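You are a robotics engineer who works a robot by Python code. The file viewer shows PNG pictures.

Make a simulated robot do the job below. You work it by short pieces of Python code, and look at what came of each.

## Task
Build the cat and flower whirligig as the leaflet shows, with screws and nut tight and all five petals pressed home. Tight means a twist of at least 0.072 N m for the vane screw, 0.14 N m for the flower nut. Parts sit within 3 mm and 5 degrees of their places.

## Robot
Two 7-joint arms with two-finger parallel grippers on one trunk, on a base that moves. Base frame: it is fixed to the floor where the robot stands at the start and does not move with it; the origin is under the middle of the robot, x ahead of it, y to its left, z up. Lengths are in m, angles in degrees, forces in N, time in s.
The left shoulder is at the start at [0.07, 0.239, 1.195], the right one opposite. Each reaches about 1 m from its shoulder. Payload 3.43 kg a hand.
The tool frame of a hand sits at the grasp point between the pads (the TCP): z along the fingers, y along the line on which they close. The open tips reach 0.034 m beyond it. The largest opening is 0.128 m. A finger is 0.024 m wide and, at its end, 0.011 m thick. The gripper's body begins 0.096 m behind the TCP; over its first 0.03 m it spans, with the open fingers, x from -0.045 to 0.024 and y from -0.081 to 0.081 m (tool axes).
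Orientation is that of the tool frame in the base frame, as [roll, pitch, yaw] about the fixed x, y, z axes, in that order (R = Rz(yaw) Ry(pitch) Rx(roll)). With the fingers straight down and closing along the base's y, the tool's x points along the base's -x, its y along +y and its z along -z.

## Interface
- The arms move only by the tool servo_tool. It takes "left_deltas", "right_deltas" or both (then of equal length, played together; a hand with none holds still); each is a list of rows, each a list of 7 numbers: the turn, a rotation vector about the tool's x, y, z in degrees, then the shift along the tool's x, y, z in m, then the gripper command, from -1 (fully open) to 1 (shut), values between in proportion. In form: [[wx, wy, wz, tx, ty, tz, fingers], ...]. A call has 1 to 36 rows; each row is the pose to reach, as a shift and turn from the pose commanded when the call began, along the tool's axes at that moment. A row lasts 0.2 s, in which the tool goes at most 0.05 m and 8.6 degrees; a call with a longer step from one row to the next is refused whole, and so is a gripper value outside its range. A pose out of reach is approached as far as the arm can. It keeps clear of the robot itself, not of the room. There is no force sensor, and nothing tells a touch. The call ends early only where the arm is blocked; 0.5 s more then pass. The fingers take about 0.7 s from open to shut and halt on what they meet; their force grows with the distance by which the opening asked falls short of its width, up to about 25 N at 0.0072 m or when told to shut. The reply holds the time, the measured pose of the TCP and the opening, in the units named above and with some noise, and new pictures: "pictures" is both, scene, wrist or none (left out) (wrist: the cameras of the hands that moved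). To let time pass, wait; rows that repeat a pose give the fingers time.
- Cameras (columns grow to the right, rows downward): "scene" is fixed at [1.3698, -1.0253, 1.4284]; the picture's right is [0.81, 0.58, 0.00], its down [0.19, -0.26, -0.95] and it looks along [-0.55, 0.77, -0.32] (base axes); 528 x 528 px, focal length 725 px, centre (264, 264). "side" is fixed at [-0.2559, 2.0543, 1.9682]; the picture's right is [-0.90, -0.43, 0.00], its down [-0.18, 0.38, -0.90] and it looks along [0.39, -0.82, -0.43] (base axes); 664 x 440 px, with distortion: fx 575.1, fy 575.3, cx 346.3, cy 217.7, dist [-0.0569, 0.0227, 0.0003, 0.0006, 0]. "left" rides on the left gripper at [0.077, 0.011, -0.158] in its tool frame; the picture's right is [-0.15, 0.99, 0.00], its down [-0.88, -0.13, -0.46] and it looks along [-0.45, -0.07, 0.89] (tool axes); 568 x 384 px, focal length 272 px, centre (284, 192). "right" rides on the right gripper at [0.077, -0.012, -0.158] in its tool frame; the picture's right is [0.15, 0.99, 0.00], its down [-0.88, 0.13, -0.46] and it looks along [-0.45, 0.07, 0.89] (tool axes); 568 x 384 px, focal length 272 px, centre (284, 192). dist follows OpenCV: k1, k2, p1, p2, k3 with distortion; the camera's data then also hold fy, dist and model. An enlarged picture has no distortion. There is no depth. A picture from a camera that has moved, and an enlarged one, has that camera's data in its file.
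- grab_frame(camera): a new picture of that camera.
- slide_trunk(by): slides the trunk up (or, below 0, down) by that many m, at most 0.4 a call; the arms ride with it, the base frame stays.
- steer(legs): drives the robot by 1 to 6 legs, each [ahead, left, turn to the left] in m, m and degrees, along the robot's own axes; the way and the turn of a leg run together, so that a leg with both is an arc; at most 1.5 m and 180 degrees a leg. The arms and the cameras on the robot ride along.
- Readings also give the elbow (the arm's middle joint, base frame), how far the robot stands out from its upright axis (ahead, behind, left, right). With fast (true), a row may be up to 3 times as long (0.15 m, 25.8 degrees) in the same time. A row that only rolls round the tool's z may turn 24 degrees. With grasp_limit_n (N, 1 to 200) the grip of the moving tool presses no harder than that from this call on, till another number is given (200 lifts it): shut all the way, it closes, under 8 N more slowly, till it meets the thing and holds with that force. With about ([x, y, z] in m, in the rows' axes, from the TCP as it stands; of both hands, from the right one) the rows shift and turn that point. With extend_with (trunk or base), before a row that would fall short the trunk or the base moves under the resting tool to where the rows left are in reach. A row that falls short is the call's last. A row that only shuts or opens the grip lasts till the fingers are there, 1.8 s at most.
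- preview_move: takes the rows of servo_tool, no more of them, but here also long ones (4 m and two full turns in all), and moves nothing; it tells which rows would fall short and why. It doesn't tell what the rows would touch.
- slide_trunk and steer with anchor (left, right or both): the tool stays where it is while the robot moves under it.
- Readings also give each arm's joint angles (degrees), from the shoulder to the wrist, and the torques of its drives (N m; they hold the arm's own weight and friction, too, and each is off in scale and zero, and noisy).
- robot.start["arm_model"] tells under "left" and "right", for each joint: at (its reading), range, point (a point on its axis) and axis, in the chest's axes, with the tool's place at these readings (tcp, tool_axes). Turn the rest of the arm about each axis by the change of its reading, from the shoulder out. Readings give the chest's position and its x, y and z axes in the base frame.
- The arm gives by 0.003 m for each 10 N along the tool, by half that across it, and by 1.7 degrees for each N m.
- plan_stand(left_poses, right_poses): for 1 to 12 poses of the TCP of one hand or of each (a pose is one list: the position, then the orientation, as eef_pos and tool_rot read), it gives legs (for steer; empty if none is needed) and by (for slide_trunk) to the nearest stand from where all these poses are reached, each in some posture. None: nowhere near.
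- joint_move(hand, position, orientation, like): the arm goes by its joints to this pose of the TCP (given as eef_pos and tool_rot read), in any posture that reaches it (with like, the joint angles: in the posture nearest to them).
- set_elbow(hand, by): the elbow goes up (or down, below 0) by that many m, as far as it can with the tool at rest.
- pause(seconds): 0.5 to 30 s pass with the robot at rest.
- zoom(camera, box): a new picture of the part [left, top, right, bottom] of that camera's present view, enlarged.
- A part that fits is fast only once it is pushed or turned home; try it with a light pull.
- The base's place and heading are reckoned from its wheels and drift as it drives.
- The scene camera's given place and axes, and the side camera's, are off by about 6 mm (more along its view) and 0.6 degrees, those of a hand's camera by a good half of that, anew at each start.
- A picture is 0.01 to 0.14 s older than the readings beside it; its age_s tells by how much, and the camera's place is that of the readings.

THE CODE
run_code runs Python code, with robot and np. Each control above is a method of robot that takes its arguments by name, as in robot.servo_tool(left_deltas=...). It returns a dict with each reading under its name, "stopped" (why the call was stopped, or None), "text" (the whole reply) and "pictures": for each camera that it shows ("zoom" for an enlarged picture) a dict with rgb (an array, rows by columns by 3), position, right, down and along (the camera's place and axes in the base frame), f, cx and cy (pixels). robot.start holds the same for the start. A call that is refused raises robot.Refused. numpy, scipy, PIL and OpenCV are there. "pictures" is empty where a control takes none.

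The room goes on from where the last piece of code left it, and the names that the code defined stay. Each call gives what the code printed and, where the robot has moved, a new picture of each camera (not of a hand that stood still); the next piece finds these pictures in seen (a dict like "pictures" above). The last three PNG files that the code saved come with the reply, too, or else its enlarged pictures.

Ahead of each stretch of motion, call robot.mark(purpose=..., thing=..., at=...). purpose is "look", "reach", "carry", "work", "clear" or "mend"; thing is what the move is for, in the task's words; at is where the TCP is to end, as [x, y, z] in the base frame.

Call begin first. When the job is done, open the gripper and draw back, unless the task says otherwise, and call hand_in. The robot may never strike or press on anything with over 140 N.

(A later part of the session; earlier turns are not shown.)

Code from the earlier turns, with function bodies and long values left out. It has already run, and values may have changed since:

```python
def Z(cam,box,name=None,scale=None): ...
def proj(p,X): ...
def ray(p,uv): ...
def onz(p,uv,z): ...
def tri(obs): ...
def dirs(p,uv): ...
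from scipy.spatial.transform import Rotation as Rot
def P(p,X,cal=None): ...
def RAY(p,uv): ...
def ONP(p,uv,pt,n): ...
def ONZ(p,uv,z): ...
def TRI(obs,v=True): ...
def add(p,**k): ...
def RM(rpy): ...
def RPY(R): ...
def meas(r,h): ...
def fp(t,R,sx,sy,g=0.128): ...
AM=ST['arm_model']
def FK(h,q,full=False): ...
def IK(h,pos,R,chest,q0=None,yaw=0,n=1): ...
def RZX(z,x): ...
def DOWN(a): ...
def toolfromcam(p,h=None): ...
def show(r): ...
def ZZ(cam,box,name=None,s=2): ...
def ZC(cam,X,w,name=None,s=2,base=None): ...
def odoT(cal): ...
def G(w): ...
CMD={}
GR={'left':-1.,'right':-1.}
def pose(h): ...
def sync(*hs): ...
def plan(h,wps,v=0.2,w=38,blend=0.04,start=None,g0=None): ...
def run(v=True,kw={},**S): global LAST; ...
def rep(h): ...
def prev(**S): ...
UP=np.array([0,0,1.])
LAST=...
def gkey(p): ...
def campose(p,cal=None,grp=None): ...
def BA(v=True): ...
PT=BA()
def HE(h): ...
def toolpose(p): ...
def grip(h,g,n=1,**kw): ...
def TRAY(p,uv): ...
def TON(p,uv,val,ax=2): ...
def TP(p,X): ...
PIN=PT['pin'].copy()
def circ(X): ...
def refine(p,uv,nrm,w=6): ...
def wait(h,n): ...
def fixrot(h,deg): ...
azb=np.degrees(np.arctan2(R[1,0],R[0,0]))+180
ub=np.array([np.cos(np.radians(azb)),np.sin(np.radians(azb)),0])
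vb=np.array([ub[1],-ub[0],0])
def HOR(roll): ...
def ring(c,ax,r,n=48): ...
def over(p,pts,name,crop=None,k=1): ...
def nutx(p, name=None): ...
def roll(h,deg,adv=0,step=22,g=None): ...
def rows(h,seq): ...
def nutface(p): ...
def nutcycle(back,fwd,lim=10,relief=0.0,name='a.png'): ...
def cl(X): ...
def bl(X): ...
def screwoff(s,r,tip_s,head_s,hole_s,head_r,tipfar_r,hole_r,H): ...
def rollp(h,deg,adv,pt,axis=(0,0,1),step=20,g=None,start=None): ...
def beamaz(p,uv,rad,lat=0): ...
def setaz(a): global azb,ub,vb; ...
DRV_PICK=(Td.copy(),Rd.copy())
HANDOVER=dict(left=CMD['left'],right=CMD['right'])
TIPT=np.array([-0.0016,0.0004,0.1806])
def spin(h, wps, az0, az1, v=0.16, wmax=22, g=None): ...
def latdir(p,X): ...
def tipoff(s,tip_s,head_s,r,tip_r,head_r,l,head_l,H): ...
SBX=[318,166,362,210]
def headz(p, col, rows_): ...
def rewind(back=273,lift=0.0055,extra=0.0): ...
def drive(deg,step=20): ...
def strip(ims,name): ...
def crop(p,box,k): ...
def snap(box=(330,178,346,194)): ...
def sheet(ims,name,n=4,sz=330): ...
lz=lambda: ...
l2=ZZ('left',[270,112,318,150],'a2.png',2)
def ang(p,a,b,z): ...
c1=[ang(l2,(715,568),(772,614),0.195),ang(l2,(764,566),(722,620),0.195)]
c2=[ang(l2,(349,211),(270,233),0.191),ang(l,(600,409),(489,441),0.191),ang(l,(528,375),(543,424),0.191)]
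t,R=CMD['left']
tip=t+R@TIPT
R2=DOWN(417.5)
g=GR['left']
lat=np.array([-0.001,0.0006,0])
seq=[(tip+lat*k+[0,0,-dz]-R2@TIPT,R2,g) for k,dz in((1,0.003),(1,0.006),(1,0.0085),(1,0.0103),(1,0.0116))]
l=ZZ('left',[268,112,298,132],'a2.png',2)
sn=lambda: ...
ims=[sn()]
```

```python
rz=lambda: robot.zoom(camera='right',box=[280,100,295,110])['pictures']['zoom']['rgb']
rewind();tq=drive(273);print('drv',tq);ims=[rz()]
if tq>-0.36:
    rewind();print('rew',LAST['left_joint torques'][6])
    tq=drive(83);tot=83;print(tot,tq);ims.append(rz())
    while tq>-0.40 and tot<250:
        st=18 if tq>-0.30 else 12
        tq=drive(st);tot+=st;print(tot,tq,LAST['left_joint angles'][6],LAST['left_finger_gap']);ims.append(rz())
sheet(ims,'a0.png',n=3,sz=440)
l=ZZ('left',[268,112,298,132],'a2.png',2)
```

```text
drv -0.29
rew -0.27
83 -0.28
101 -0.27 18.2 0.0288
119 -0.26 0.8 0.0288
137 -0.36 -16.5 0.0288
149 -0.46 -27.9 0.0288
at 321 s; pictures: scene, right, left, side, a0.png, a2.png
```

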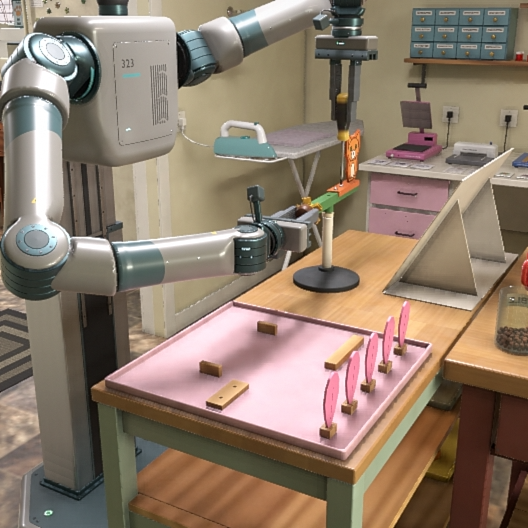

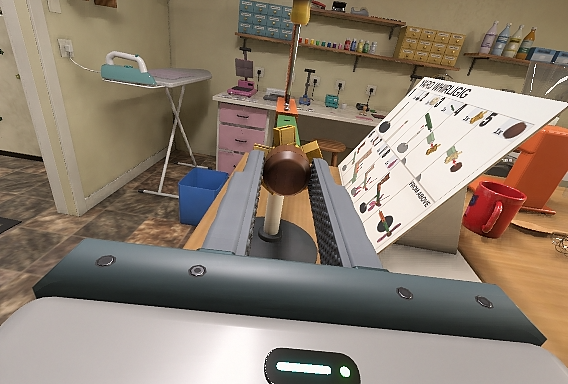

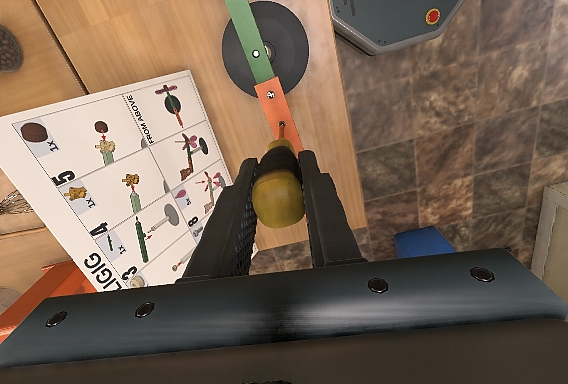

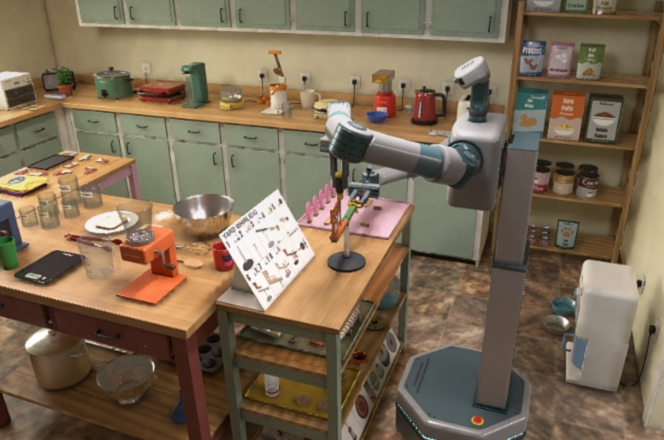

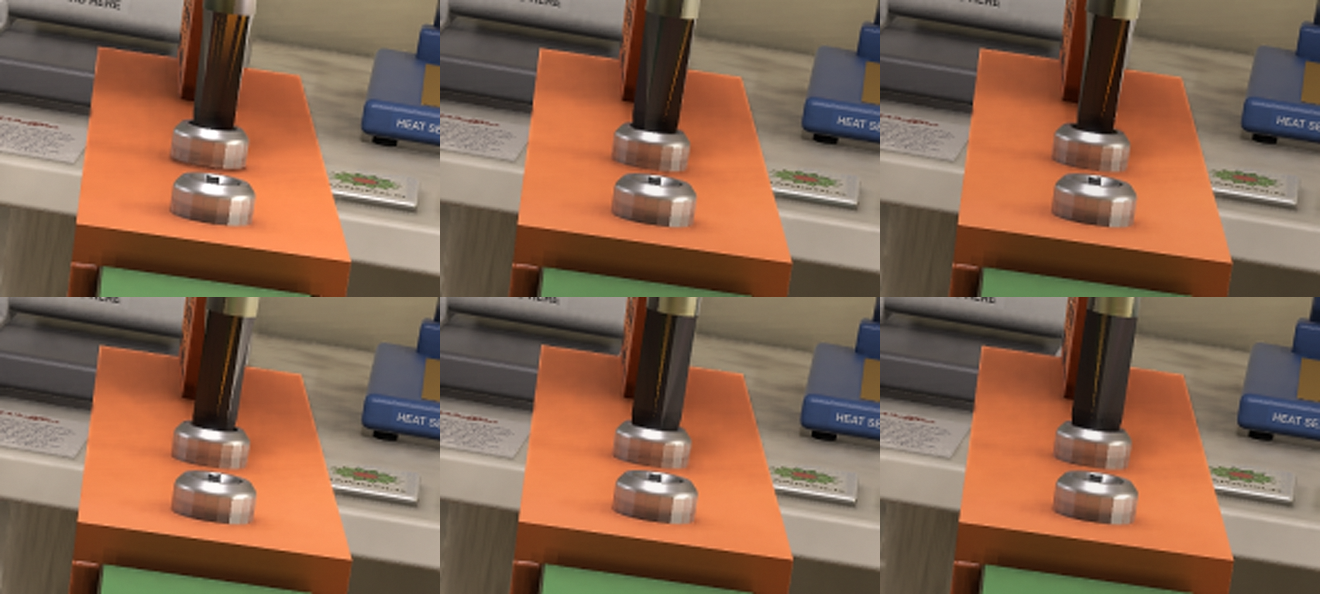

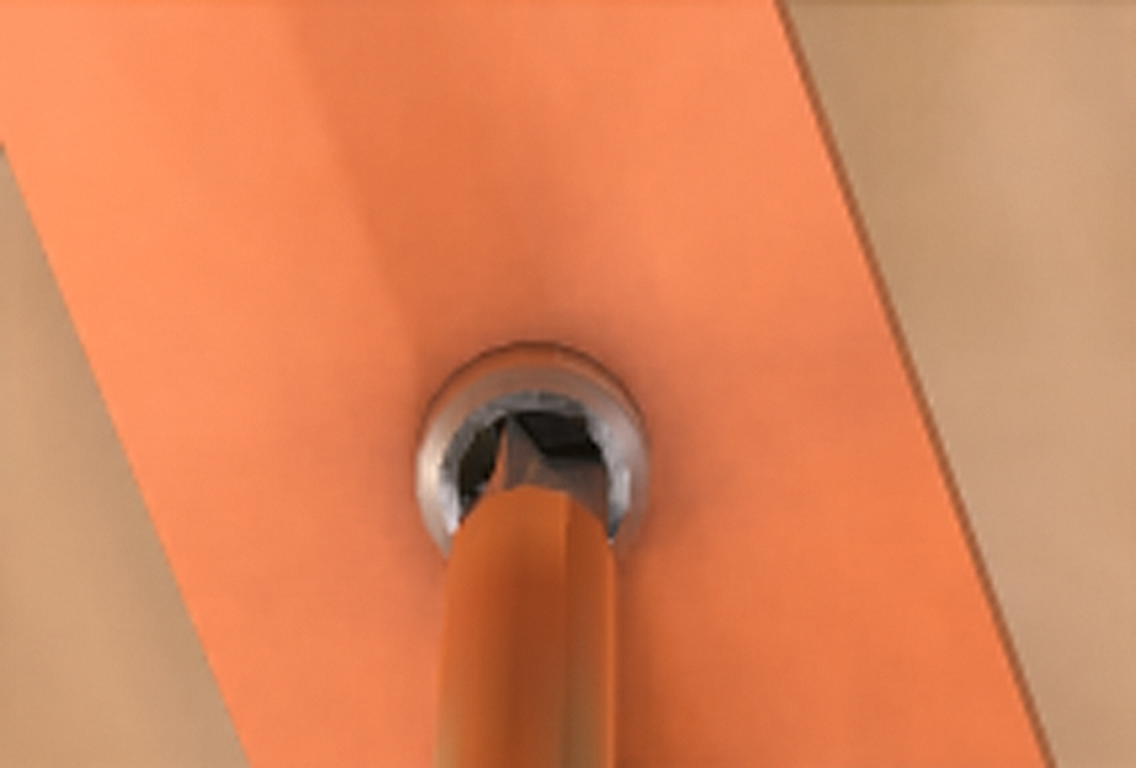

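```python
print(HANDOVER);print(DRV_PICK);print(CMD,GR,G(0.055),G(0.048))
```

```text
{'left': (array([0.598 , 0.0602, 1.194 ]), array([[-0.9903, -0.1392,  0.    ],
       [-0.1392,  0.9903,  0.    ],
       [-0.    ,  0.    , -1.    ]])), 'right': (array([0.6028, 0.0397, 1.1614]), array([[-0.0097,  0.9903, -0.1388],
       [ 0.0691,  0.1392,  0.9879],
       [ 0.9976, -0.    , -0.0698]]))}
(array([ 0.6211, -0.1675,  0.9018]), array([[-0.1343,  0.9909,  0.    ],
       [ 0.9909,  0.1343,  0.    ],
       [ 0.    ,  0.    , -1.    ]]))
{'left': (array([0.5771, 0.3759, 1.2421]), array([[-0.0262, -0.9997,  0.    ],
       [-0.9997,  0.0262,  0.    ],
       [ 0.    ,  0.    , -1.    ]])), 'right': (array([0.6246, 0.1328, 1.0499]), array([[-0.    ,  0.9828, -0.1849],
       [ 0.    ,  0.1849,  0.9828],
       [ 1.    ,  0.    , -0.    ]]))} {'left': 1.0, 'right': 1} 0.140625 0.25
at 321 s; pictures: none, as the robot has not moved
```

```python
t,R=CMD['left'];tl,Rl=HANDOVER['left'];tr,Rr=HANDOVER['right'];t0,R0=CMD['right']
L=plan('left',[(t+[0,0,0.012],None,None,0.04),(t+[0.002,-0.015,0.045],DOWN(262),None,0.12),([0.596,0.13,1.285],DOWN(205),None,0.2),(tl+[0,0.004,0.035],DOWN(191),None,0.16),(tl,Rl,None,0.1)])
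g=G(0.055)
Rq=wait('right',2)+[(t0,R0,g)]*3
Rq+=plan('right',[(t0-R0[:,2]*0.04,None,g,0.12),(tr-Rr[:,2]*0.06,Rr,g,0.2)],g0=g)
while len(Rq)<len(L)-1: Rq.append(Rq[-1])
Rq+=plan('right',[(tr,Rr,g,0.09)],start=Rq[-1][:2],g0=g)
for i in range(max(len(L),len(Rq))):
    a=L[min(i,len(L)-1)];b=Rq[min(i,len(Rq)-1)];print(i,np.round(a[0]+a[1]@TIPT,3),np.round(b[0]+b[1][:,2]*0.034,3))
prev(left=L,right=Rq)
```

```text
0 [0.577 0.377 1.066] [0.618 0.166 1.05 ]
1 [0.577 0.375 1.077] [0.618 0.166 1.05 ]
2 [0.578 0.367 1.094] [0.618 0.166 1.05 ]
3 [0.58  0.347 1.105] [0.618 0.166 1.05 ]
4 [0.583 0.317 1.106] [0.618 0.166 1.05 ]
5 [0.585 0.286 1.106] [0.621 0.154 1.05 ]
6 [0.588 0.255 1.106] [0.624 0.132 1.053]
7 [0.59  0.225 1.105] [0.622 0.107 1.07 ]
8 [0.592 0.194 1.105] [0.618 0.08  1.097]
9 [0.595 0.163 1.105] [0.613 0.054 1.123]
10 [0.597 0.133 1.1  ] [0.609 0.027 1.15 ]
11 [0.598 0.107 1.084] [0.606 0.014 1.163]
12 [0.599 0.083 1.064] [0.606 0.014 1.163]
13 [0.599 0.067 1.043] [0.606 0.014 1.163]
14 [0.6   0.062 1.023] [0.606 0.014 1.163]
15 [0.6   0.061 1.013] [0.605 0.022 1.163]
16 [0.6   0.061 1.013] [0.603 0.036 1.162]
17 [0.6   0.061 1.013] [0.601 0.051 1.161]
18 [0.6   0.061 1.013] [0.599 0.066 1.16 ]
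19 [0.6   0.061 1.013] [0.598 0.073 1.159]
every row is in reach
at 321 s; pictures: scene, side
```

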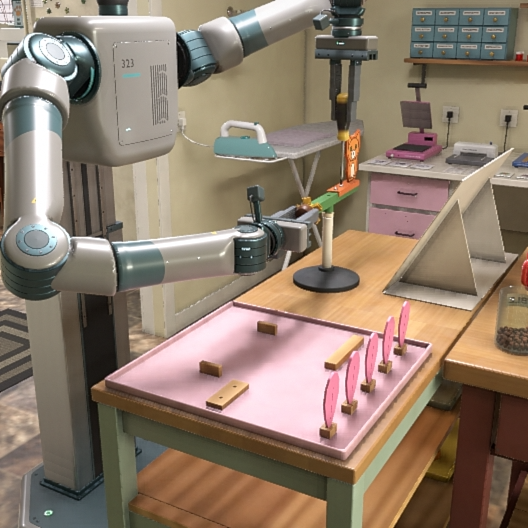

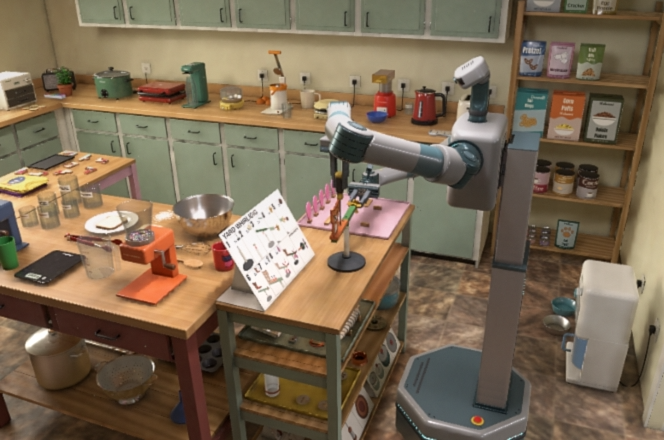

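```python
robot.mark(purpose='carry',thing='screwdriver',at=[float(x) for x in tl])
run(left=L,right=Rq)
s=ZZ('scene',[250,110,370,260],'a0.png',2)
```

```text
left t 326.4 pos [0.5964 0.0642 1.1937] err mm [-1.66  4.01 -0.29] deg [-0.13  0.07 -0.17] read [ 1.1 -2.6 -2.4] gap 0.0288 
   q [108.1, 7.9, -94.2, 108.0, -73.5, 82.9, -79.8] tau [23.25, 3.71, 10.21, -3.25, -0.16, 0.04, -0.24]
right t 326.4 pos [0.6035 0.04   1.1617] err mm [0.65 0.22 0.32] deg [-0.04 -0.07  0.  ] read [-1.3  2.8 -0.8] gap 0.0551 
   q [46.0, 58.8, -59.5, 121.7, -34.3, 36.7, -78.7] tau [18.52, 10.91, 8.44, 5.11, 0.69, -0.33, -0.16]
at 326 s; pictures: scene, right, left, side, a0.png
```

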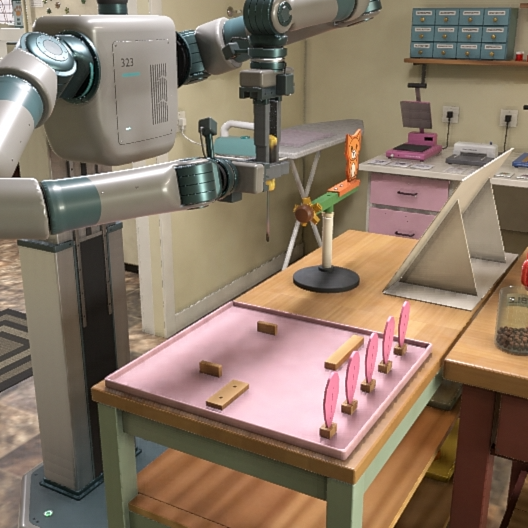

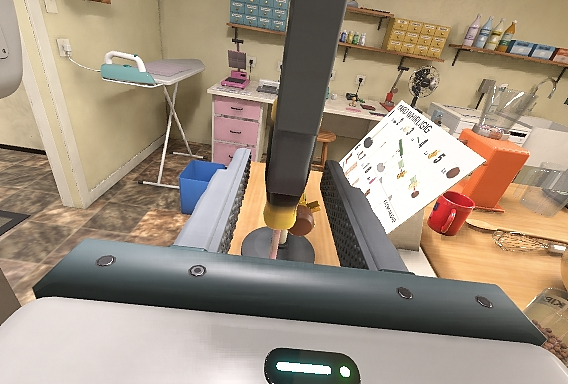

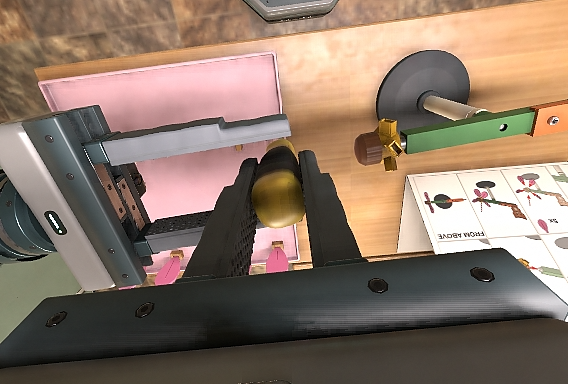

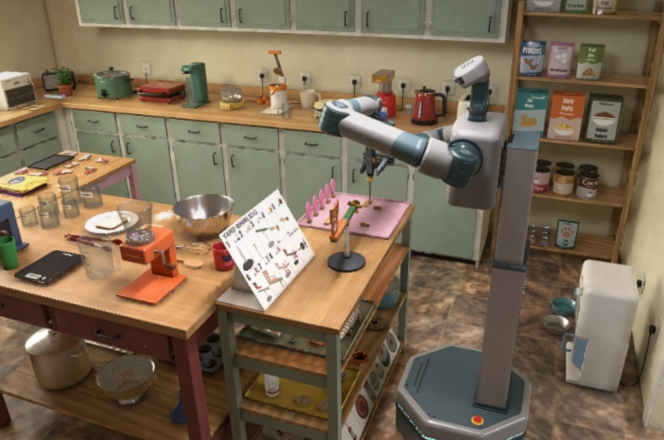

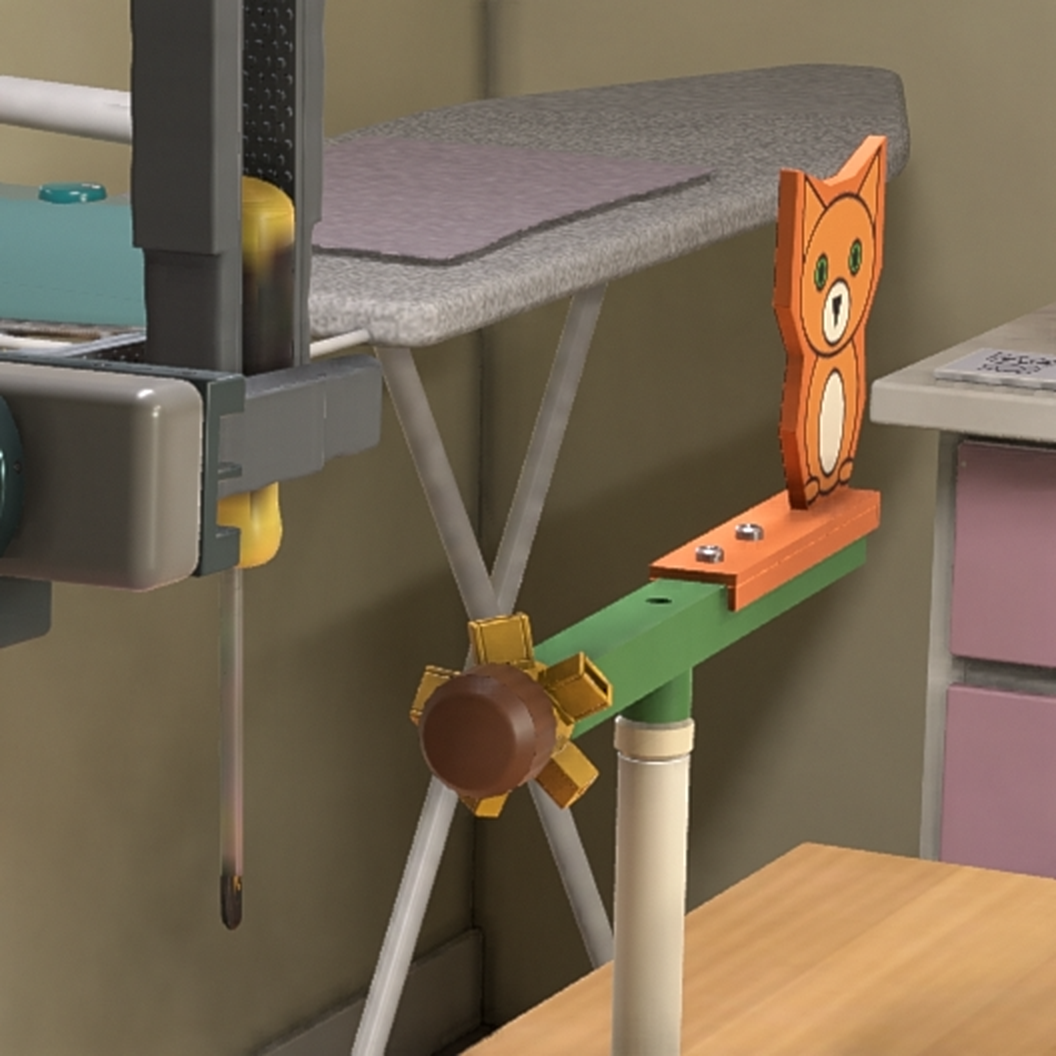

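```python
print(AM['left']['range']);print(AM['right']['range'])
chest=np.array(LAST['chest position']);print(chest)
for h in('left','right'):
    t,R,pts=FK(h,LAST[h+'_joint angles'],True);C=Rot.from_euler('z',6.1,degrees=True).as_matrix()
    print(h,[np.round(C@p+chest,3) for p in pts],np.round(C@t+chest,3))
def marg(h,q):
    rg=np.array(AM[h]['range']);m=np.minimum(q-rg[:,0],rg[:,1]-q);return m.min(),m.argmin()+1
B=np.r_[PIN[:2],1.0485]-0.07*ub
for al in(-50,-35,-20,-5):
  for pit in (0,):
    for sg in(1,-1):
        z=np.array([np.cos(np.radians(al)),np.sin(np.radians(al)),0]);x=sg*np.cross(UP,z);R=RZX(z,x)
        q,e=IK('left',B-0.02*z,R,chest,q0=LAST['left_joint angles'],yaw=6.1,n=1)
        q2,e2=IK('left',B-0.02*z,R,chest,yaw=6.1,n=6)
        print(al,'cam to tail' if sg>0 else 'cam to nose',np.round(q),round(e,1),'|',np.round(q2),round(e2,1),marg('left',q2))
```

```text
[[-66.0, 170.0], [-23.0, 147.0], [-147.0, 147.0], [2.0, 144.0], [-164.0, 164.0], [-115.0, 115.0], [-172.0, 172.0]]
[[-66.0, 170.0], [-23.0, 147.0], [-147.0, 147.0], [2.0, 144.0], [-164.0, 164.0], [-115.0, 115.0], [-172.0, 172.0]]
[0.1333 0.0852 1.3308]
left [array([0.181, 0.255, 1.331]), array([0.173, 0.33 , 1.331]), array([0.291, 0.361, 1.371]), array([0.575, 0.4  , 1.464]), array([0.602, 0.291, 1.46 ]), array([0.593, 0.064, 1.433]), array([0.593, 0.064, 1.378])] [0.595 0.063 1.197]
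right [array([ 0.215, -0.07 ,  1.332]), array([ 0.224, -0.146,  1.332]), array([ 0.283, -0.25 ,  1.285]), array([ 0.449, -0.475,  1.173]), array([ 0.526, -0.394,  1.168]), array([ 0.632, -0.191,  1.183]), array([ 0.624, -0.137,  1.179])] [0.599 0.042 1.167]
-50 cam to tail [ 101.   -9. -145.  142. -162.  113. -121.] 194.6 | [ 11.  54. -47. 128. -51.  -1.   5.] 0.0 (np.float64(15.828483889405021), np.int64(4))
-50 cam to nose [   9.   53.  -44.  128. -111.    2. -117.] 0.0 | [  9.  53. -45. 128.  65.  -1.  68.] 0.0 (np.float64(15.810140766642036), np.int64(4))
-35 cam to tail [ 101.   -7. -145.  142. -162.  113. -119.] 153.2 | [ 12.  53. -57. 135. -48. -26.  -6.] 0.0 (np.float64(9.092150064777883), np.int64(4))
-35 cam to nose [ -12.   28.  -18.  135. -139.   23. -105.] 0.0 | [-11.  31. -21. 135.  34. -21.  82.] 0.0 (np.float64(9.063847031207075), np.int64(4))
-20 cam to tail [ 101.   -4. -145.  142. -162.  113. -117.] 116.8 | [ 20.  47. -73. 139. -53. -54.  -7.] 0.0 (np.float64(5.4921665980088505), np.int64(4))
-20 cam to nose [ -20.    3.   -9.  139. -148.   33. -119.] 0.0 | [ -4.  36. -42. 139. 142.  36. -32.] 0.0 (np.float64(5.4802100489250165), np.int64(4))
-5 cam to tail [ 100.   -2. -145.  142. -162.  113. -115.] 91.8 | [ 10.  34. -66. 138. -57. -67. -20.] 0.0 (np.float64(5.700136250060353), np.int64(4))
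-5 cam to nose [ -27.  -16.   -9.  138. -160.   28. -126.] 0.0 | [-21.   2. -22. 138. -22. -29. 103.] 0.0 (np.float64(5.663584963233205), np.int64(4))
at 326 s; pictures: none, as the robot has not moved
```

```python
print(beamaz(s,(879.5,491),0.1723,0.0143),azb)
pz=ZZ('scene',[310,290,430,450],'a0.png',2)
hz=ZZ('left',[345,110,435,180],'a1.png',2)
p1=ZZ('scene',[300,368,366,444],'a2.png',2)
```

```text
(np.float64(100.49185260166811), np.float64(1.0613481267819287)) 100.65737514894184
at 326 s; pictures: a0.png, a1.png, a2.png
```

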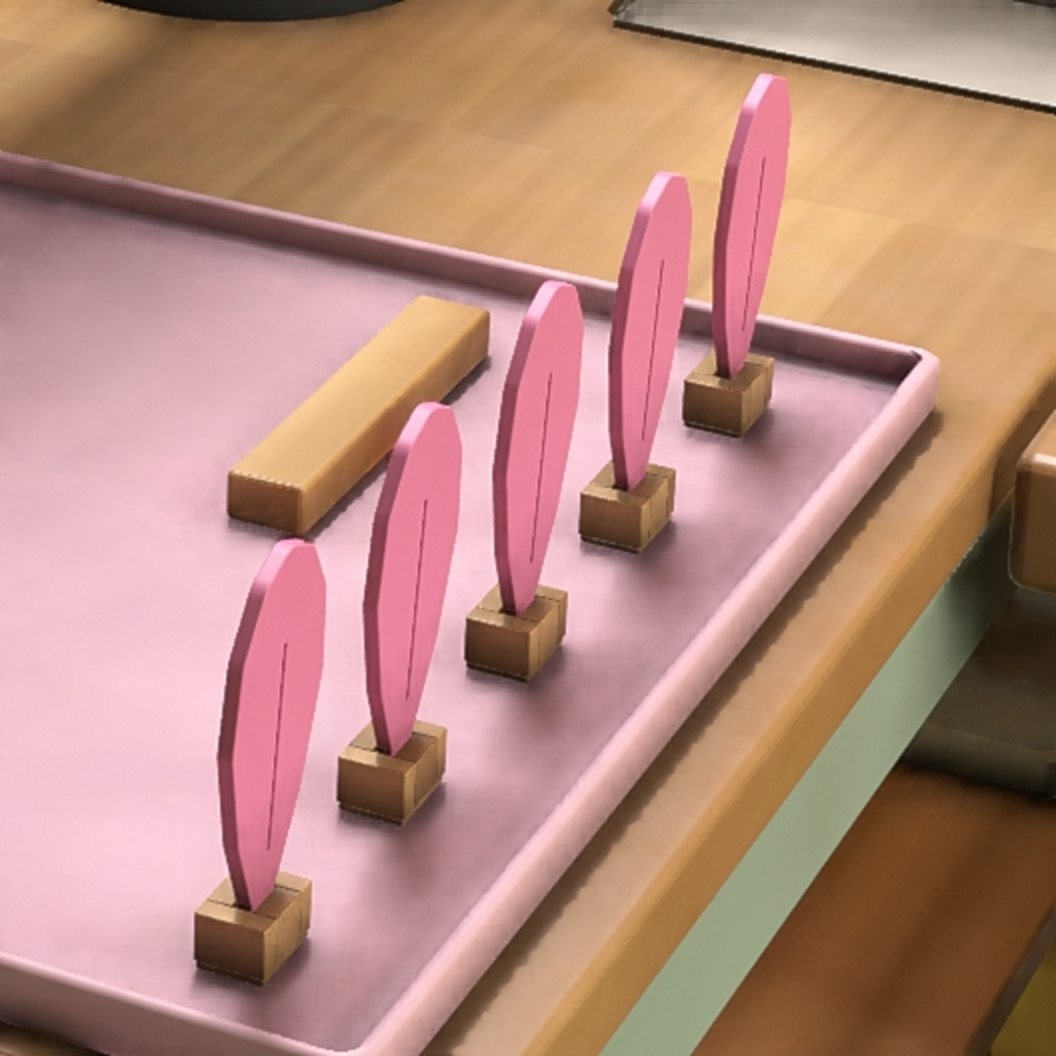

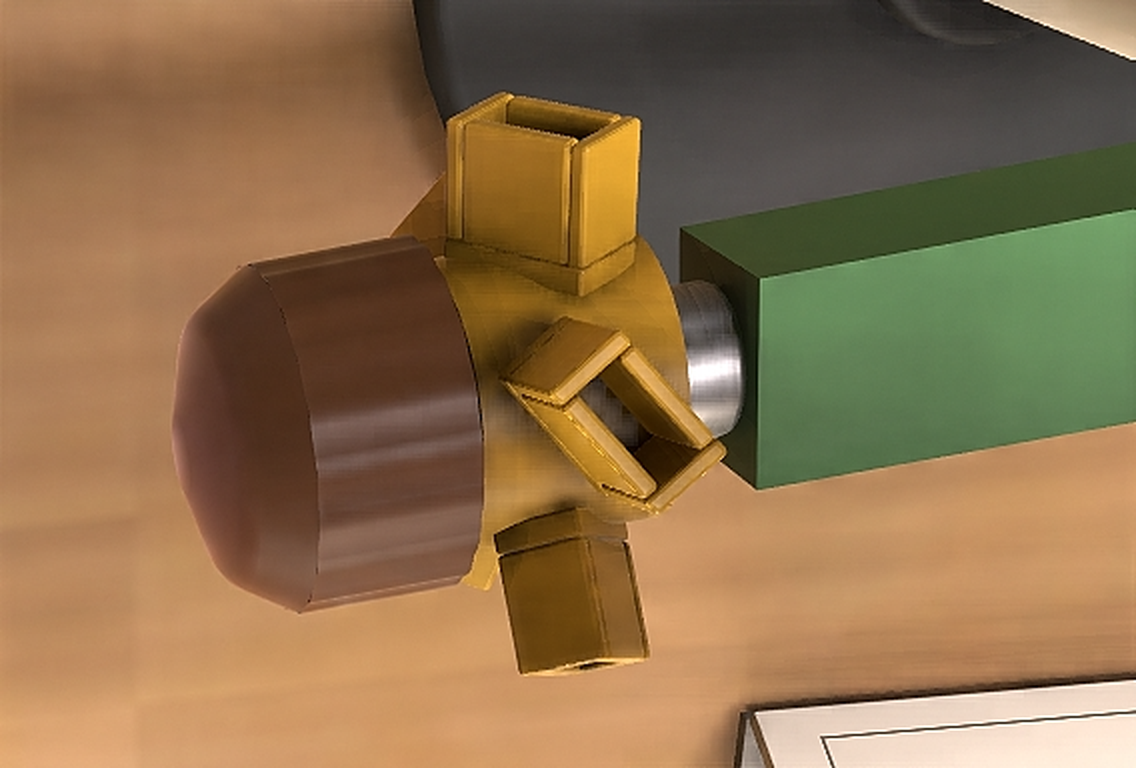

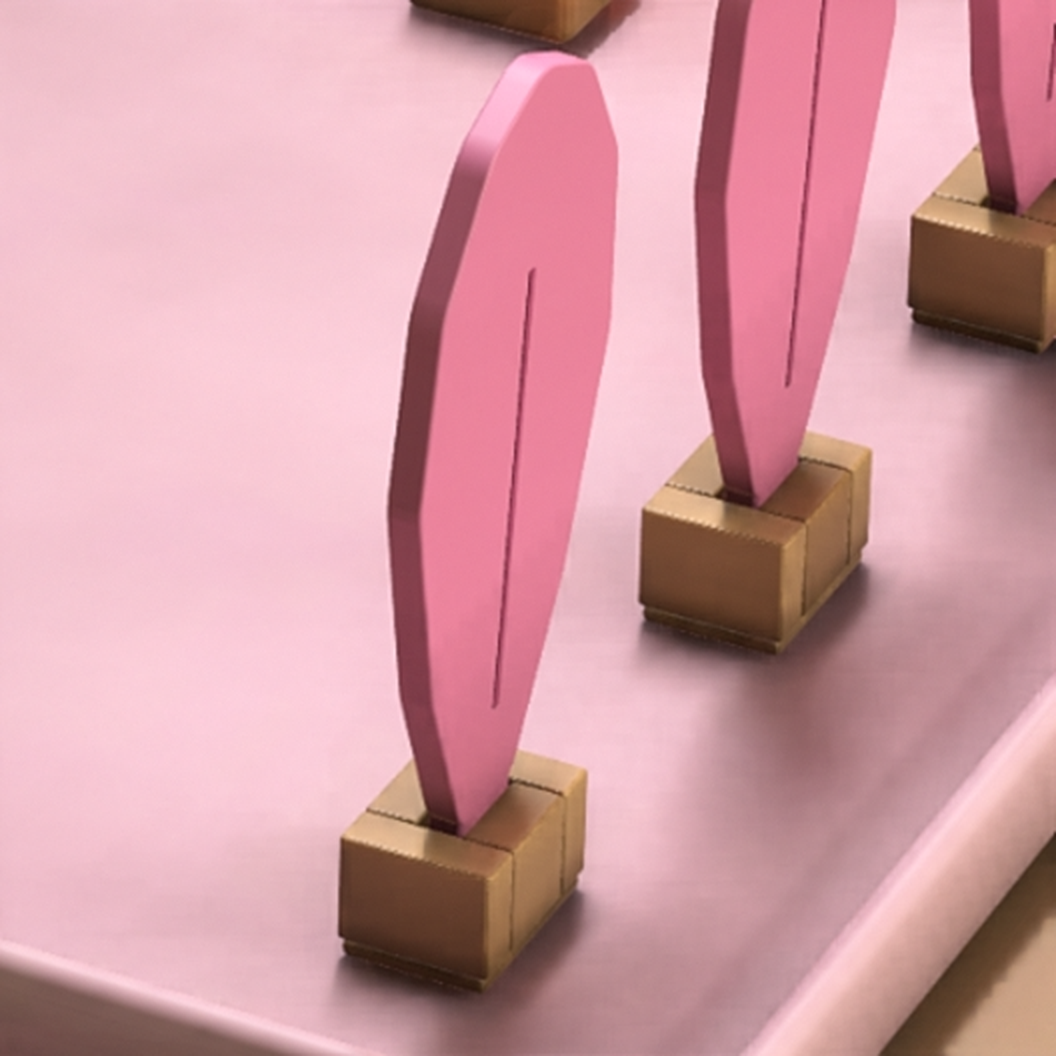

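```python
setaz(100.55)
def SOCK(phi,tw=55):
    # socket axes: radial e (phi from the top toward +vb), width w (points to the nose side), normal n
    f=np.radians(phi);e=np.cos(f)*UP+np.sin(f)*vb;tg=-np.sin(f)*UP+np.cos(f)*vb
    w=-ub*np.cos(np.radians(tw))-tg*np.sin(np.radians(tw));return e,w,np.cross(e,w)
def GRASP(e,w,th,cam):
    # hand leans by th from e toward w; cam=+1: camera on the lean's low side, -1: on the high side
    a=np.cos(np.radians(th))*e+np.sin(np.radians(th))*w;p=-np.sin(np.radians(th))*e+np.cos(np.radians(th))*w
    return RZX(-a,cam*p)
HUB=np.r_[PIN[:2],1.0485]-0.118*ub
print(np.degrees(np.arctan2(*SOCK(0)[1][1::-1])))
wt=-np.array([np.cos(np.radians(96.3)),np.sin(np.radians(96.3)),0])
qd,e=IK('right',DRV_PICK[0],DRV_PICK[1],chest,q0=LAST['right_joint angles'],yaw=6.1);print('lay',np.round(qd),e)
for cam in(-1,1):
  for th in(0,20,35,50):
    out=[]
    for i in(0,2,4):
        R=GRASP(UP,wt,th,cam);c=np.r_[PT[i][:2],0.935];q,e=IK('right',c-0.02*R[:,2],R,chest,q0=qd,yaw=6.1,n=2);out.append(f'P{i+1}:{e:.0f}/{marg("right",q)[0]:.0f}j{marg("right",q)[1]}')
    for phi in(-72,-36,0,36,72):
        ee,w,n=SOCK(phi);R=GRASP(ee,w,th,cam);q,e=IK('right',HUB+0.085*ee-0.02*R[:,2],R,chest,q0=qd,yaw=6.1,n=2);out.append(f'{phi}:{e:.0f}/{marg("right",q)[0]:.0f}j{marg("right",q)[1]} q7={q[6]:.0f}')
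    print(cam,th,*out,sep='  ')
def STEADY(s=0.068,tilt=33):
    z=-np.cos(np.radians(tilt))*UP-np.sin(np.radians(tilt))*ub;R=RZX(z,-ub*np.cos(np.radians(tilt))+UP*np.sin(np.radians(tilt)))
    return np.r_[PIN[:2],1.0485]-s*ub-0.015*z,R
q,e=IK('left',*STEADY(),chest,q0=LAST['left_joint angles'],yaw=6.1);print('left',np.round(q),e,STEADY()[0])
```

```text
-134.45000000000002
lay [  65.   58.  -92.  121. -113.   77.  -26.] 0.0012551561195827962
Traceback (most recent call last):
  File "code118", line 19, in <module>
    R=GRASP(UP,wt,th,cam);c=np.r_[PT[i][:2],0.935];q,e=IK('right',c-0.02*R[:,2],R,chest,q0=qd,yaw=6.1,n=2);out.append(f'P{i+1}:{e:.0f}/{marg("right",q)[0]:.0f}j{marg("right",q)[1]}')
                                  ~~^^^
KeyError: 0
at 326 s; pictures: none, as the robot has not moved
```

```python
print(PT)
PL=[np.array(v) for v in PT.values()];PL.sort(key=lambda v:v[1])
for cam in(-1,1):
  for th in(0,20,35,50):
    out=[]
    for i in(0,2,4):
        R=GRASP(UP,wt,th,cam);c=np.r_[PL[i][:2],0.935];q,e=IK('right',c-0.02*R[:,2],R,chest,q0=qd,yaw=6.1,n=2);out.append(f'P{i+1}:{e:.0f}/{marg("right",q)[0]:.0f}j{marg("right",q)[1]}')
    for phi in(-72,-36,0,36,72):
        ee,w,n=SOCK(phi);R=GRASP(ee,w,th,cam);q,e=IK('right',HUB+0.085*ee-0.02*R[:,2],R,chest,q0=qd,yaw=6.1,n=2);out.append(f'{phi}:{e:.0f}/{marg("right",q)[0]:.0f}j{marg("right",q)[1]} q7={q[6]:.0f}')
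    print(cam,th,*out,sep='  ')
def STEADY(s=0.068,tilt=33):
    z=-np.cos(np.radians(tilt))*UP-np.sin(np.radians(tilt))*ub;R=RZX(z,-ub*np.cos(np.radians(tilt))+UP*np.sin(np.radians(tilt)))
    return np.r_[PIN[:2],1.0485]-s*ub-0.015*z,R
q,e=IK('left',*STEADY(),chest,q0=LAST['left_joint angles'],yaw=6.1);print('left',np.round(q),e,STEADY()[0])
```

```text
{'P1': array([ 0.9307, -0.2477,  0.965 ]), 'P2': array([ 0.9221, -0.1731,  0.965 ]), 'P3': array([ 0.9142, -0.0992,  0.9646]), 'P4': array([ 0.9062, -0.0251,  0.9647]), 'P5': array([0.8978, 0.0495, 0.9646]), 'axle': array([ 0.6841, -0.2847,  0.8966]), 'bead': array([0.586 , 0.0351, 0.8782]), 'big': array([ 0.6684, -0.141 ,  0.9063]), 'bmm': array([ 0.7351, -0.2888,  0.874 ]), 'bmp': array([ 0.7263, -0.21  ,  0.8746]), 'bpm': array([ 0.7638, -0.2854,  0.8749]), 'bpp': array([ 0.7553, -0.2067,  0.875 ]), 'c1': array([ 0.8269, -0.0777,  0.8848]), 'c2': array([ 0.823 , -0.0409,  0.8847]), 'cmm': array([ 0.8144, -0.0938,  0.8841]), 'cpm': array([ 0.8425, -0.0906,  0.8845]), 'dtip': array([ 0.6417, -0.3109,  0.8719]), 'h1': array([ 0.6637, -0.0965,  0.9064]), 'h2': array([ 0.6597, -0.0598,  0.9063]), 'hang': array([ 0.6192, -0.123 ,  0.8978]), 'hub': array([ 0.6109, -0.0665,  0.8863]), 'nTm': array([ 0.6683, -0.2411,  0.9055]), 'nTp': array([ 0.69  , -0.2386,  0.9061]), 'pin': array([0.5935, 0.2969, 1.0558]), 'post': array([0.5934, 0.2968, 1.0108]), 'sA': array([ 0.7468, -0.2675,  0.882 ]), 'sB': array([ 0.7426, -0.228 ,  0.882 ]), 'tBm': array([0.6395, 0.0262, 0.8865]), 'tBp': array([0.661 , 0.0286, 0.8865]), 'tTm': array([0.6396, 0.0262, 0.9062]), 'tTp': array([0.6612, 0.0286, 0.9062])}
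-1  0  P1:0/29j4  P3:0/38j6  P5:0/38j6  -72:0/3j4 q7=-7  -36:0/7j4 q7=-85  0:0/34j6 q7=54  36:0/14j6 q7=20  72:65/2j6 q7=-2
-1  20  P1:0/39j4  P3:0/43j6  P5:0/45j6  -72:0/5j4 q7=137  -36:29/2j4 q7=93  0:0/20j4 q7=69  36:0/34j6 q7=32  72:6/2j6 q7=-2
-1  35  P1:0/48j4  P3:0/43j6  P5:0/45j6  -72:0/10j4 q7=-147  -36:50/2j4 q7=125  0:0/9j4 q7=79  36:0/44j2 q7=44  72:0/20j6 q7=20
-1  50  P1:0/47j6  P3:0/38j6  P5:0/43j6  -72:0/18j4 q7=-92  -36:36/2j2 q7=-62  0:5/2j4 q7=42  36:0/31j4 q7=57  72:0/36j6 q7=32
1  0  P1:0/10j1  P3:0/2j1  P5:0/6j2  -72:40/2j2 q7=131  -36:0/7j4 q7=96  0:0/32j6 q7=-125  36:0/11j6 q7=23  72:68/2j6 q7=-170
1  20  P1:0/39j4  P3:46/2j7  P5:0/38j6  -72:0/5j4 q7=-39  -36:29/2j4 q7=-87  0:0/20j4 q7=-111  36:0/27j7 q7=-145  72:10/2j6 q7=-170
1  35  P1:0/48j4  P3:0/37j6  P5:20/2j1  -72:0/10j4 q7=-18  -36:50/2j4 q7=-55  0:0/9j4 q7=86  36:0/37j7 q7=-135  72:0/15j6 q7=-156
1  50  P1:0/48j6  P3:0/13j6  P5:0/18j6  -72:160/2j6 q7=-55  -36:36/2j4 q7=-47  0:5/2j4 q7=-136  36:0/31j4 q7=55  72:0/27j7 q7=-145
left [ 81.  50. -91. 126. -93.  54. -12.] 0.004594023870870161 [0.6044 0.238  1.0611]
at 326 s; pictures: none, as the robot has not moved
```

```python
PL=[PT['P%d'%i] for i in range(1,6)]
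for th in(0,15,22,30,38):
    out=[]
    for i in range(5):
        R=GRASP(UP,wt,th,-1);c=np.r_[PL[i][:2],0.937];q,e=IK('right',c-0.02*R[:,2],R,chest,q0=qd,yaw=6.1,n=1);out.append(f'P{i+1}:{e:.0f}/q4={q[3]:.0f} q7={q[6]:.0f}')
    print(th,*out,sep='  ')
# petal outline from the scene camera (on the plane of P1's near face)
nt=np.array([np.cos(np.radians(6.3)),np.sin(np.radians(6.3)),0])
for uv in[(590,66),(618,150),(610,322),(512,780),(463,832),(432,712),(420,520),(445,322),(497,155),(552,68),(532,270),(496,706),(487,878),(588,772),(484,975)]:
    X=ONP(p1,uv,PL[0]+0.002*nt,nt);print(uv,round((X-PL[0])@(-wt)*1000,1),round(X[2],4))
```

```text
0  P1:0/q4=47 q7=-77  P2:0/q4=54 q7=-68  P3:0/q4=57 q7=-60  P4:0/q4=56 q7=-54  P5:0/q4=53 q7=-50
15  P1:0/q4=36 q7=-92  P2:0/q4=48 q7=-80  P3:0/q4=54 q7=-70  P4:0/q4=56 q7=-63  P5:0/q4=55 q7=-57
22  P1:0/q4=26 q7=-101  P2:0/q4=43 q7=-86  P3:0/q4=51 q7=-76  P4:0/q4=54 q7=-68  P5:0/q4=55 q7=-62
30  P1:5/q4=10 q7=-112  P2:0/q4=35 q7=-95  P3:0/q4=46 q7=-84  P4:0/q4=52 q7=-75  P5:0/q4=54 q7=-68
38  P1:16/q4=10 q7=-114  P2:0/q4=22 q7=-105  P3:0/q4=40 q7=-91  P4:0/q4=48 q7=-82  P5:0/q4=51 q7=-75
(590, 66) 6.4 0.9619
(618, 150) 14.4 0.949
(610, 322) 14.2 0.9299
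(512, 780) -6.2 0.8882
(463, 832) -18.0 0.8886
(432, 712) -26.6 0.9066
(420, 520) -31.1 0.93
(445, 322) -26.8 0.9494
(497, 155) -15.8 0.9623
(552, 68) -3.1 0.966
(532, 270) -6.1 0.9453
(496, 706) -11.0 0.8991
(487, 878) -11.6 0.8799
(588, 772) 13.3 0.8789
(484, 975) -11.4 0.8687
at 326 s; pictures: none, as the robot has not moved
```

```python
robot.mark(purpose='reach',thing='screwdriver',at=[float(x) for x in CMD['right'][0]])
grip('right',1,grasp_limit_n=200)
print(LAST['left_finger_gap'],LAST['right_finger_gap'])
Td,Rd=DRV_PICK;tl,Rl=CMD['left'];tr,Rr=CMD['right'];ts,Rs=STEADY();gl=G(0.046)
L=[(tl,Rl,gl)]*2+plan('left',[(tl+[0,0,0.05],None,gl,0.1),([0.598,0.17,1.235],Rot.from_matrix([DOWN(245),Rs]).mean().as_matrix(),gl),(ts-Rs[:,2]*0.10+[0,-0.01,0.01],Rs,gl),(ts-Rs[:,2]*0.05,Rs,gl,0.1)],g0=gl)
Rq=wait('right',3)+plan('right',[(tr+[0,0,-0.03],None,1,0.08),([0.618,-0.14,1.0],Rd,1),(Td+[0,0,0.035],Rd,1,0.15),(Td+[0,0,0.008],Rd,1,0.08)])
tipR=Rr.T@(tl+Rl@TIPT-tr);print(tipR,Td+Rd@tipR)
for i in range(max(len(L),len(Rq))):
    a=L[min(i,len(L)-1)];b=Rq[min(i,len(Rq)-1)];print(i,np.round(a[0]+a[1][:,2]*0.034,3),np.round(a[0]-a[1][:,2]*0.18,3),np.round(b[0]+b[1]@tipR,3),np.round(b[0]+b[1]@(tipR+[0.205,0,0]),3))
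prev(left=L,right=Rq)
```

```text
right t 327.0 pos [0.6027 0.0392 1.162 ] err mm [-0.1  -0.55  0.53] deg [ 0.07 -0.02  0.29] read [-0.1  3.4 -1.6] gap 0.0328 
   q [45.9, 58.8, -59.4, 121.5, -34.2, 36.9, -78.9] tau [17.64, 10.93, 8.48, 2.98, 0.59, -0.63, -0.21]
0.0288 0.0328
[-0.1462 -0.0003  0.0316] [ 0.6404 -0.3124  0.8702]
0 [0.598 0.06  1.16 ] [0.598 0.06  1.374] [0.6   0.061 1.013] [0.598 0.075 1.218]
1 [0.598 0.06  1.16 ] [0.598 0.06  1.374] [0.6   0.061 1.013] [0.598 0.075 1.218]
2 [0.598 0.06  1.171] [0.598 0.06  1.385] [0.6   0.061 1.013] [0.598 0.075 1.218]
3 [0.598 0.06  1.189] [0.598 0.06  1.403] [0.6   0.061 1.005] [0.598 0.075 1.21 ]
4 [0.598 0.062 1.205] [0.599 0.063 1.419] [0.6   0.059 0.991] [0.598 0.075 1.195]
5 [0.598 0.07  1.209] [0.601 0.075 1.423] [0.602 0.041 0.976] [0.598 0.07  1.179]
6 [0.597 0.08  1.208] [0.603 0.091 1.422] [0.606 0.009 0.965] [0.598 0.062 1.163]
7 [0.597 0.089 1.208] [0.605 0.107 1.421] [ 0.609 -0.025  0.956] [0.599 0.052 1.146]
8 [0.597 0.099 1.207] [0.606 0.123 1.419] [ 0.613 -0.058  0.95 ] [0.599 0.042 1.128]
9 [0.596 0.109 1.206] [0.606 0.139 1.418] [ 0.617 -0.091  0.945] [0.6   0.031 1.109]
10 [0.597 0.119 1.205] [0.606 0.156 1.416] [ 0.62  -0.123  0.943] [0.601 0.019 1.09 ]
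11 [0.597 0.128 1.205] [0.605 0.172 1.414] [ 0.624 -0.153  0.943] [0.602 0.006 1.071]
12 [0.597 0.138 1.204] [0.603 0.188 1.412] [ 0.627 -0.182  0.945] [ 0.603 -0.008  1.051]
13 [0.598 0.148 1.203] [0.6   0.203 1.41 ] [ 0.63  -0.209  0.948] [ 0.604 -0.024  1.032]
14 [0.598 0.161 1.2  ] [0.597 0.223 1.404] [ 0.632 -0.234  0.953] [ 0.606 -0.04   1.013]
15 [0.598 0.183 1.185] [0.593 0.258 1.386] [ 0.635 -0.258  0.959] [ 0.607 -0.057  0.993]
16 [0.598 0.213 1.163] [0.588 0.303 1.357] [ 0.637 -0.278  0.963] [ 0.609 -0.075  0.974]
17 [0.598 0.242 1.142] [0.582 0.346 1.328] [ 0.638 -0.293  0.95 ] [ 0.611 -0.089  0.95 ]
18 [0.599 0.258 1.121] [0.578 0.371 1.302] [ 0.639 -0.304  0.924] [ 0.612 -0.101  0.924]
19 [0.6   0.256 1.102] [0.579 0.37  1.282] [ 0.64  -0.311  0.902] [ 0.613 -0.108  0.902]
20 [0.602 0.25  1.084] [0.581 0.364 1.263] [ 0.64  -0.312  0.886] [ 0.613 -0.109  0.886]
21 [0.603 0.247 1.074] [0.581 0.361 1.254] [ 0.64  -0.312  0.878] [ 0.613 -0.109  0.878]
every row is in reach
at 327 s; pictures: scene, right, side
```

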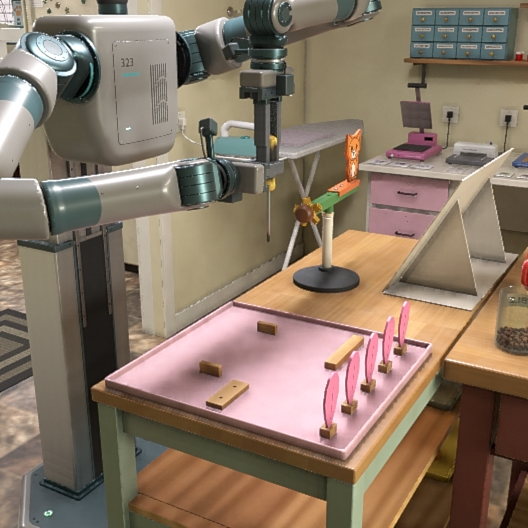

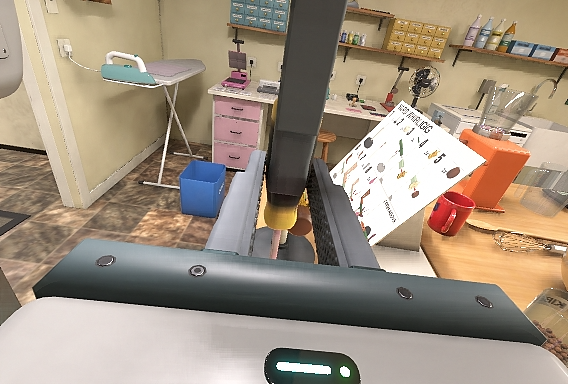

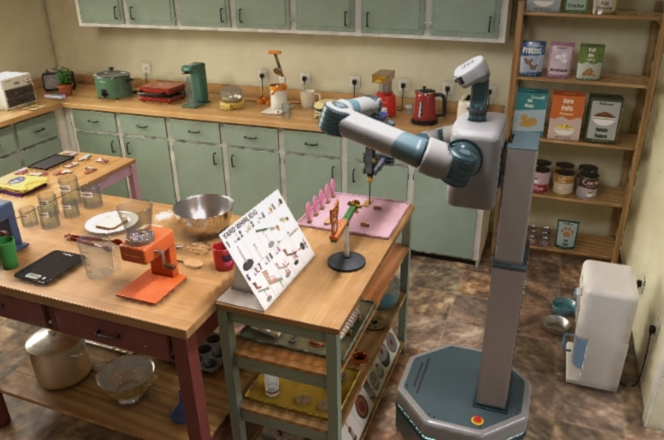

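```python
robot.mark(purpose='carry',thing='screwdriver',at=[float(x) for x in Td])
run(left=L,right=Rq)
s=ZZ('scene',[130,300,290,420],'a0.png',2)
l=ZZ('left',[200,40,370,200],'a1.png',2)
```

```text
left t 332.9 pos [0.5998 0.2644 1.1026] err mm [ 0.41 -0.44 -0.46] deg [-0.13  0.16  0.23] read [ 1.2  1.5 -1.1] gap 0.0455 
   q [98.0, 53.6, -105.4, 127.4, -82.8, 47.8, -16.1] tau [18.93, -0.06, 9.75, -0.53, -0.14, -0.6, -0.17]
right t 332.9 pos [ 0.6231 -0.1682  0.9097] err mm [ 2.   -0.65 -0.12] deg [-0.06  0.02  0.01] read [-0.4  0.5 -0.2] gap 0.0328 
   q [68.9, 59.0, -95.0, 121.9, -112.1, 76.5, -25.6] tau [19.47, 6.56, 8.22, 3.66, 0.07, -0.18, -0.27]
at 333 s; pictures: scene, right, left, side, a0.png, a1.png
```

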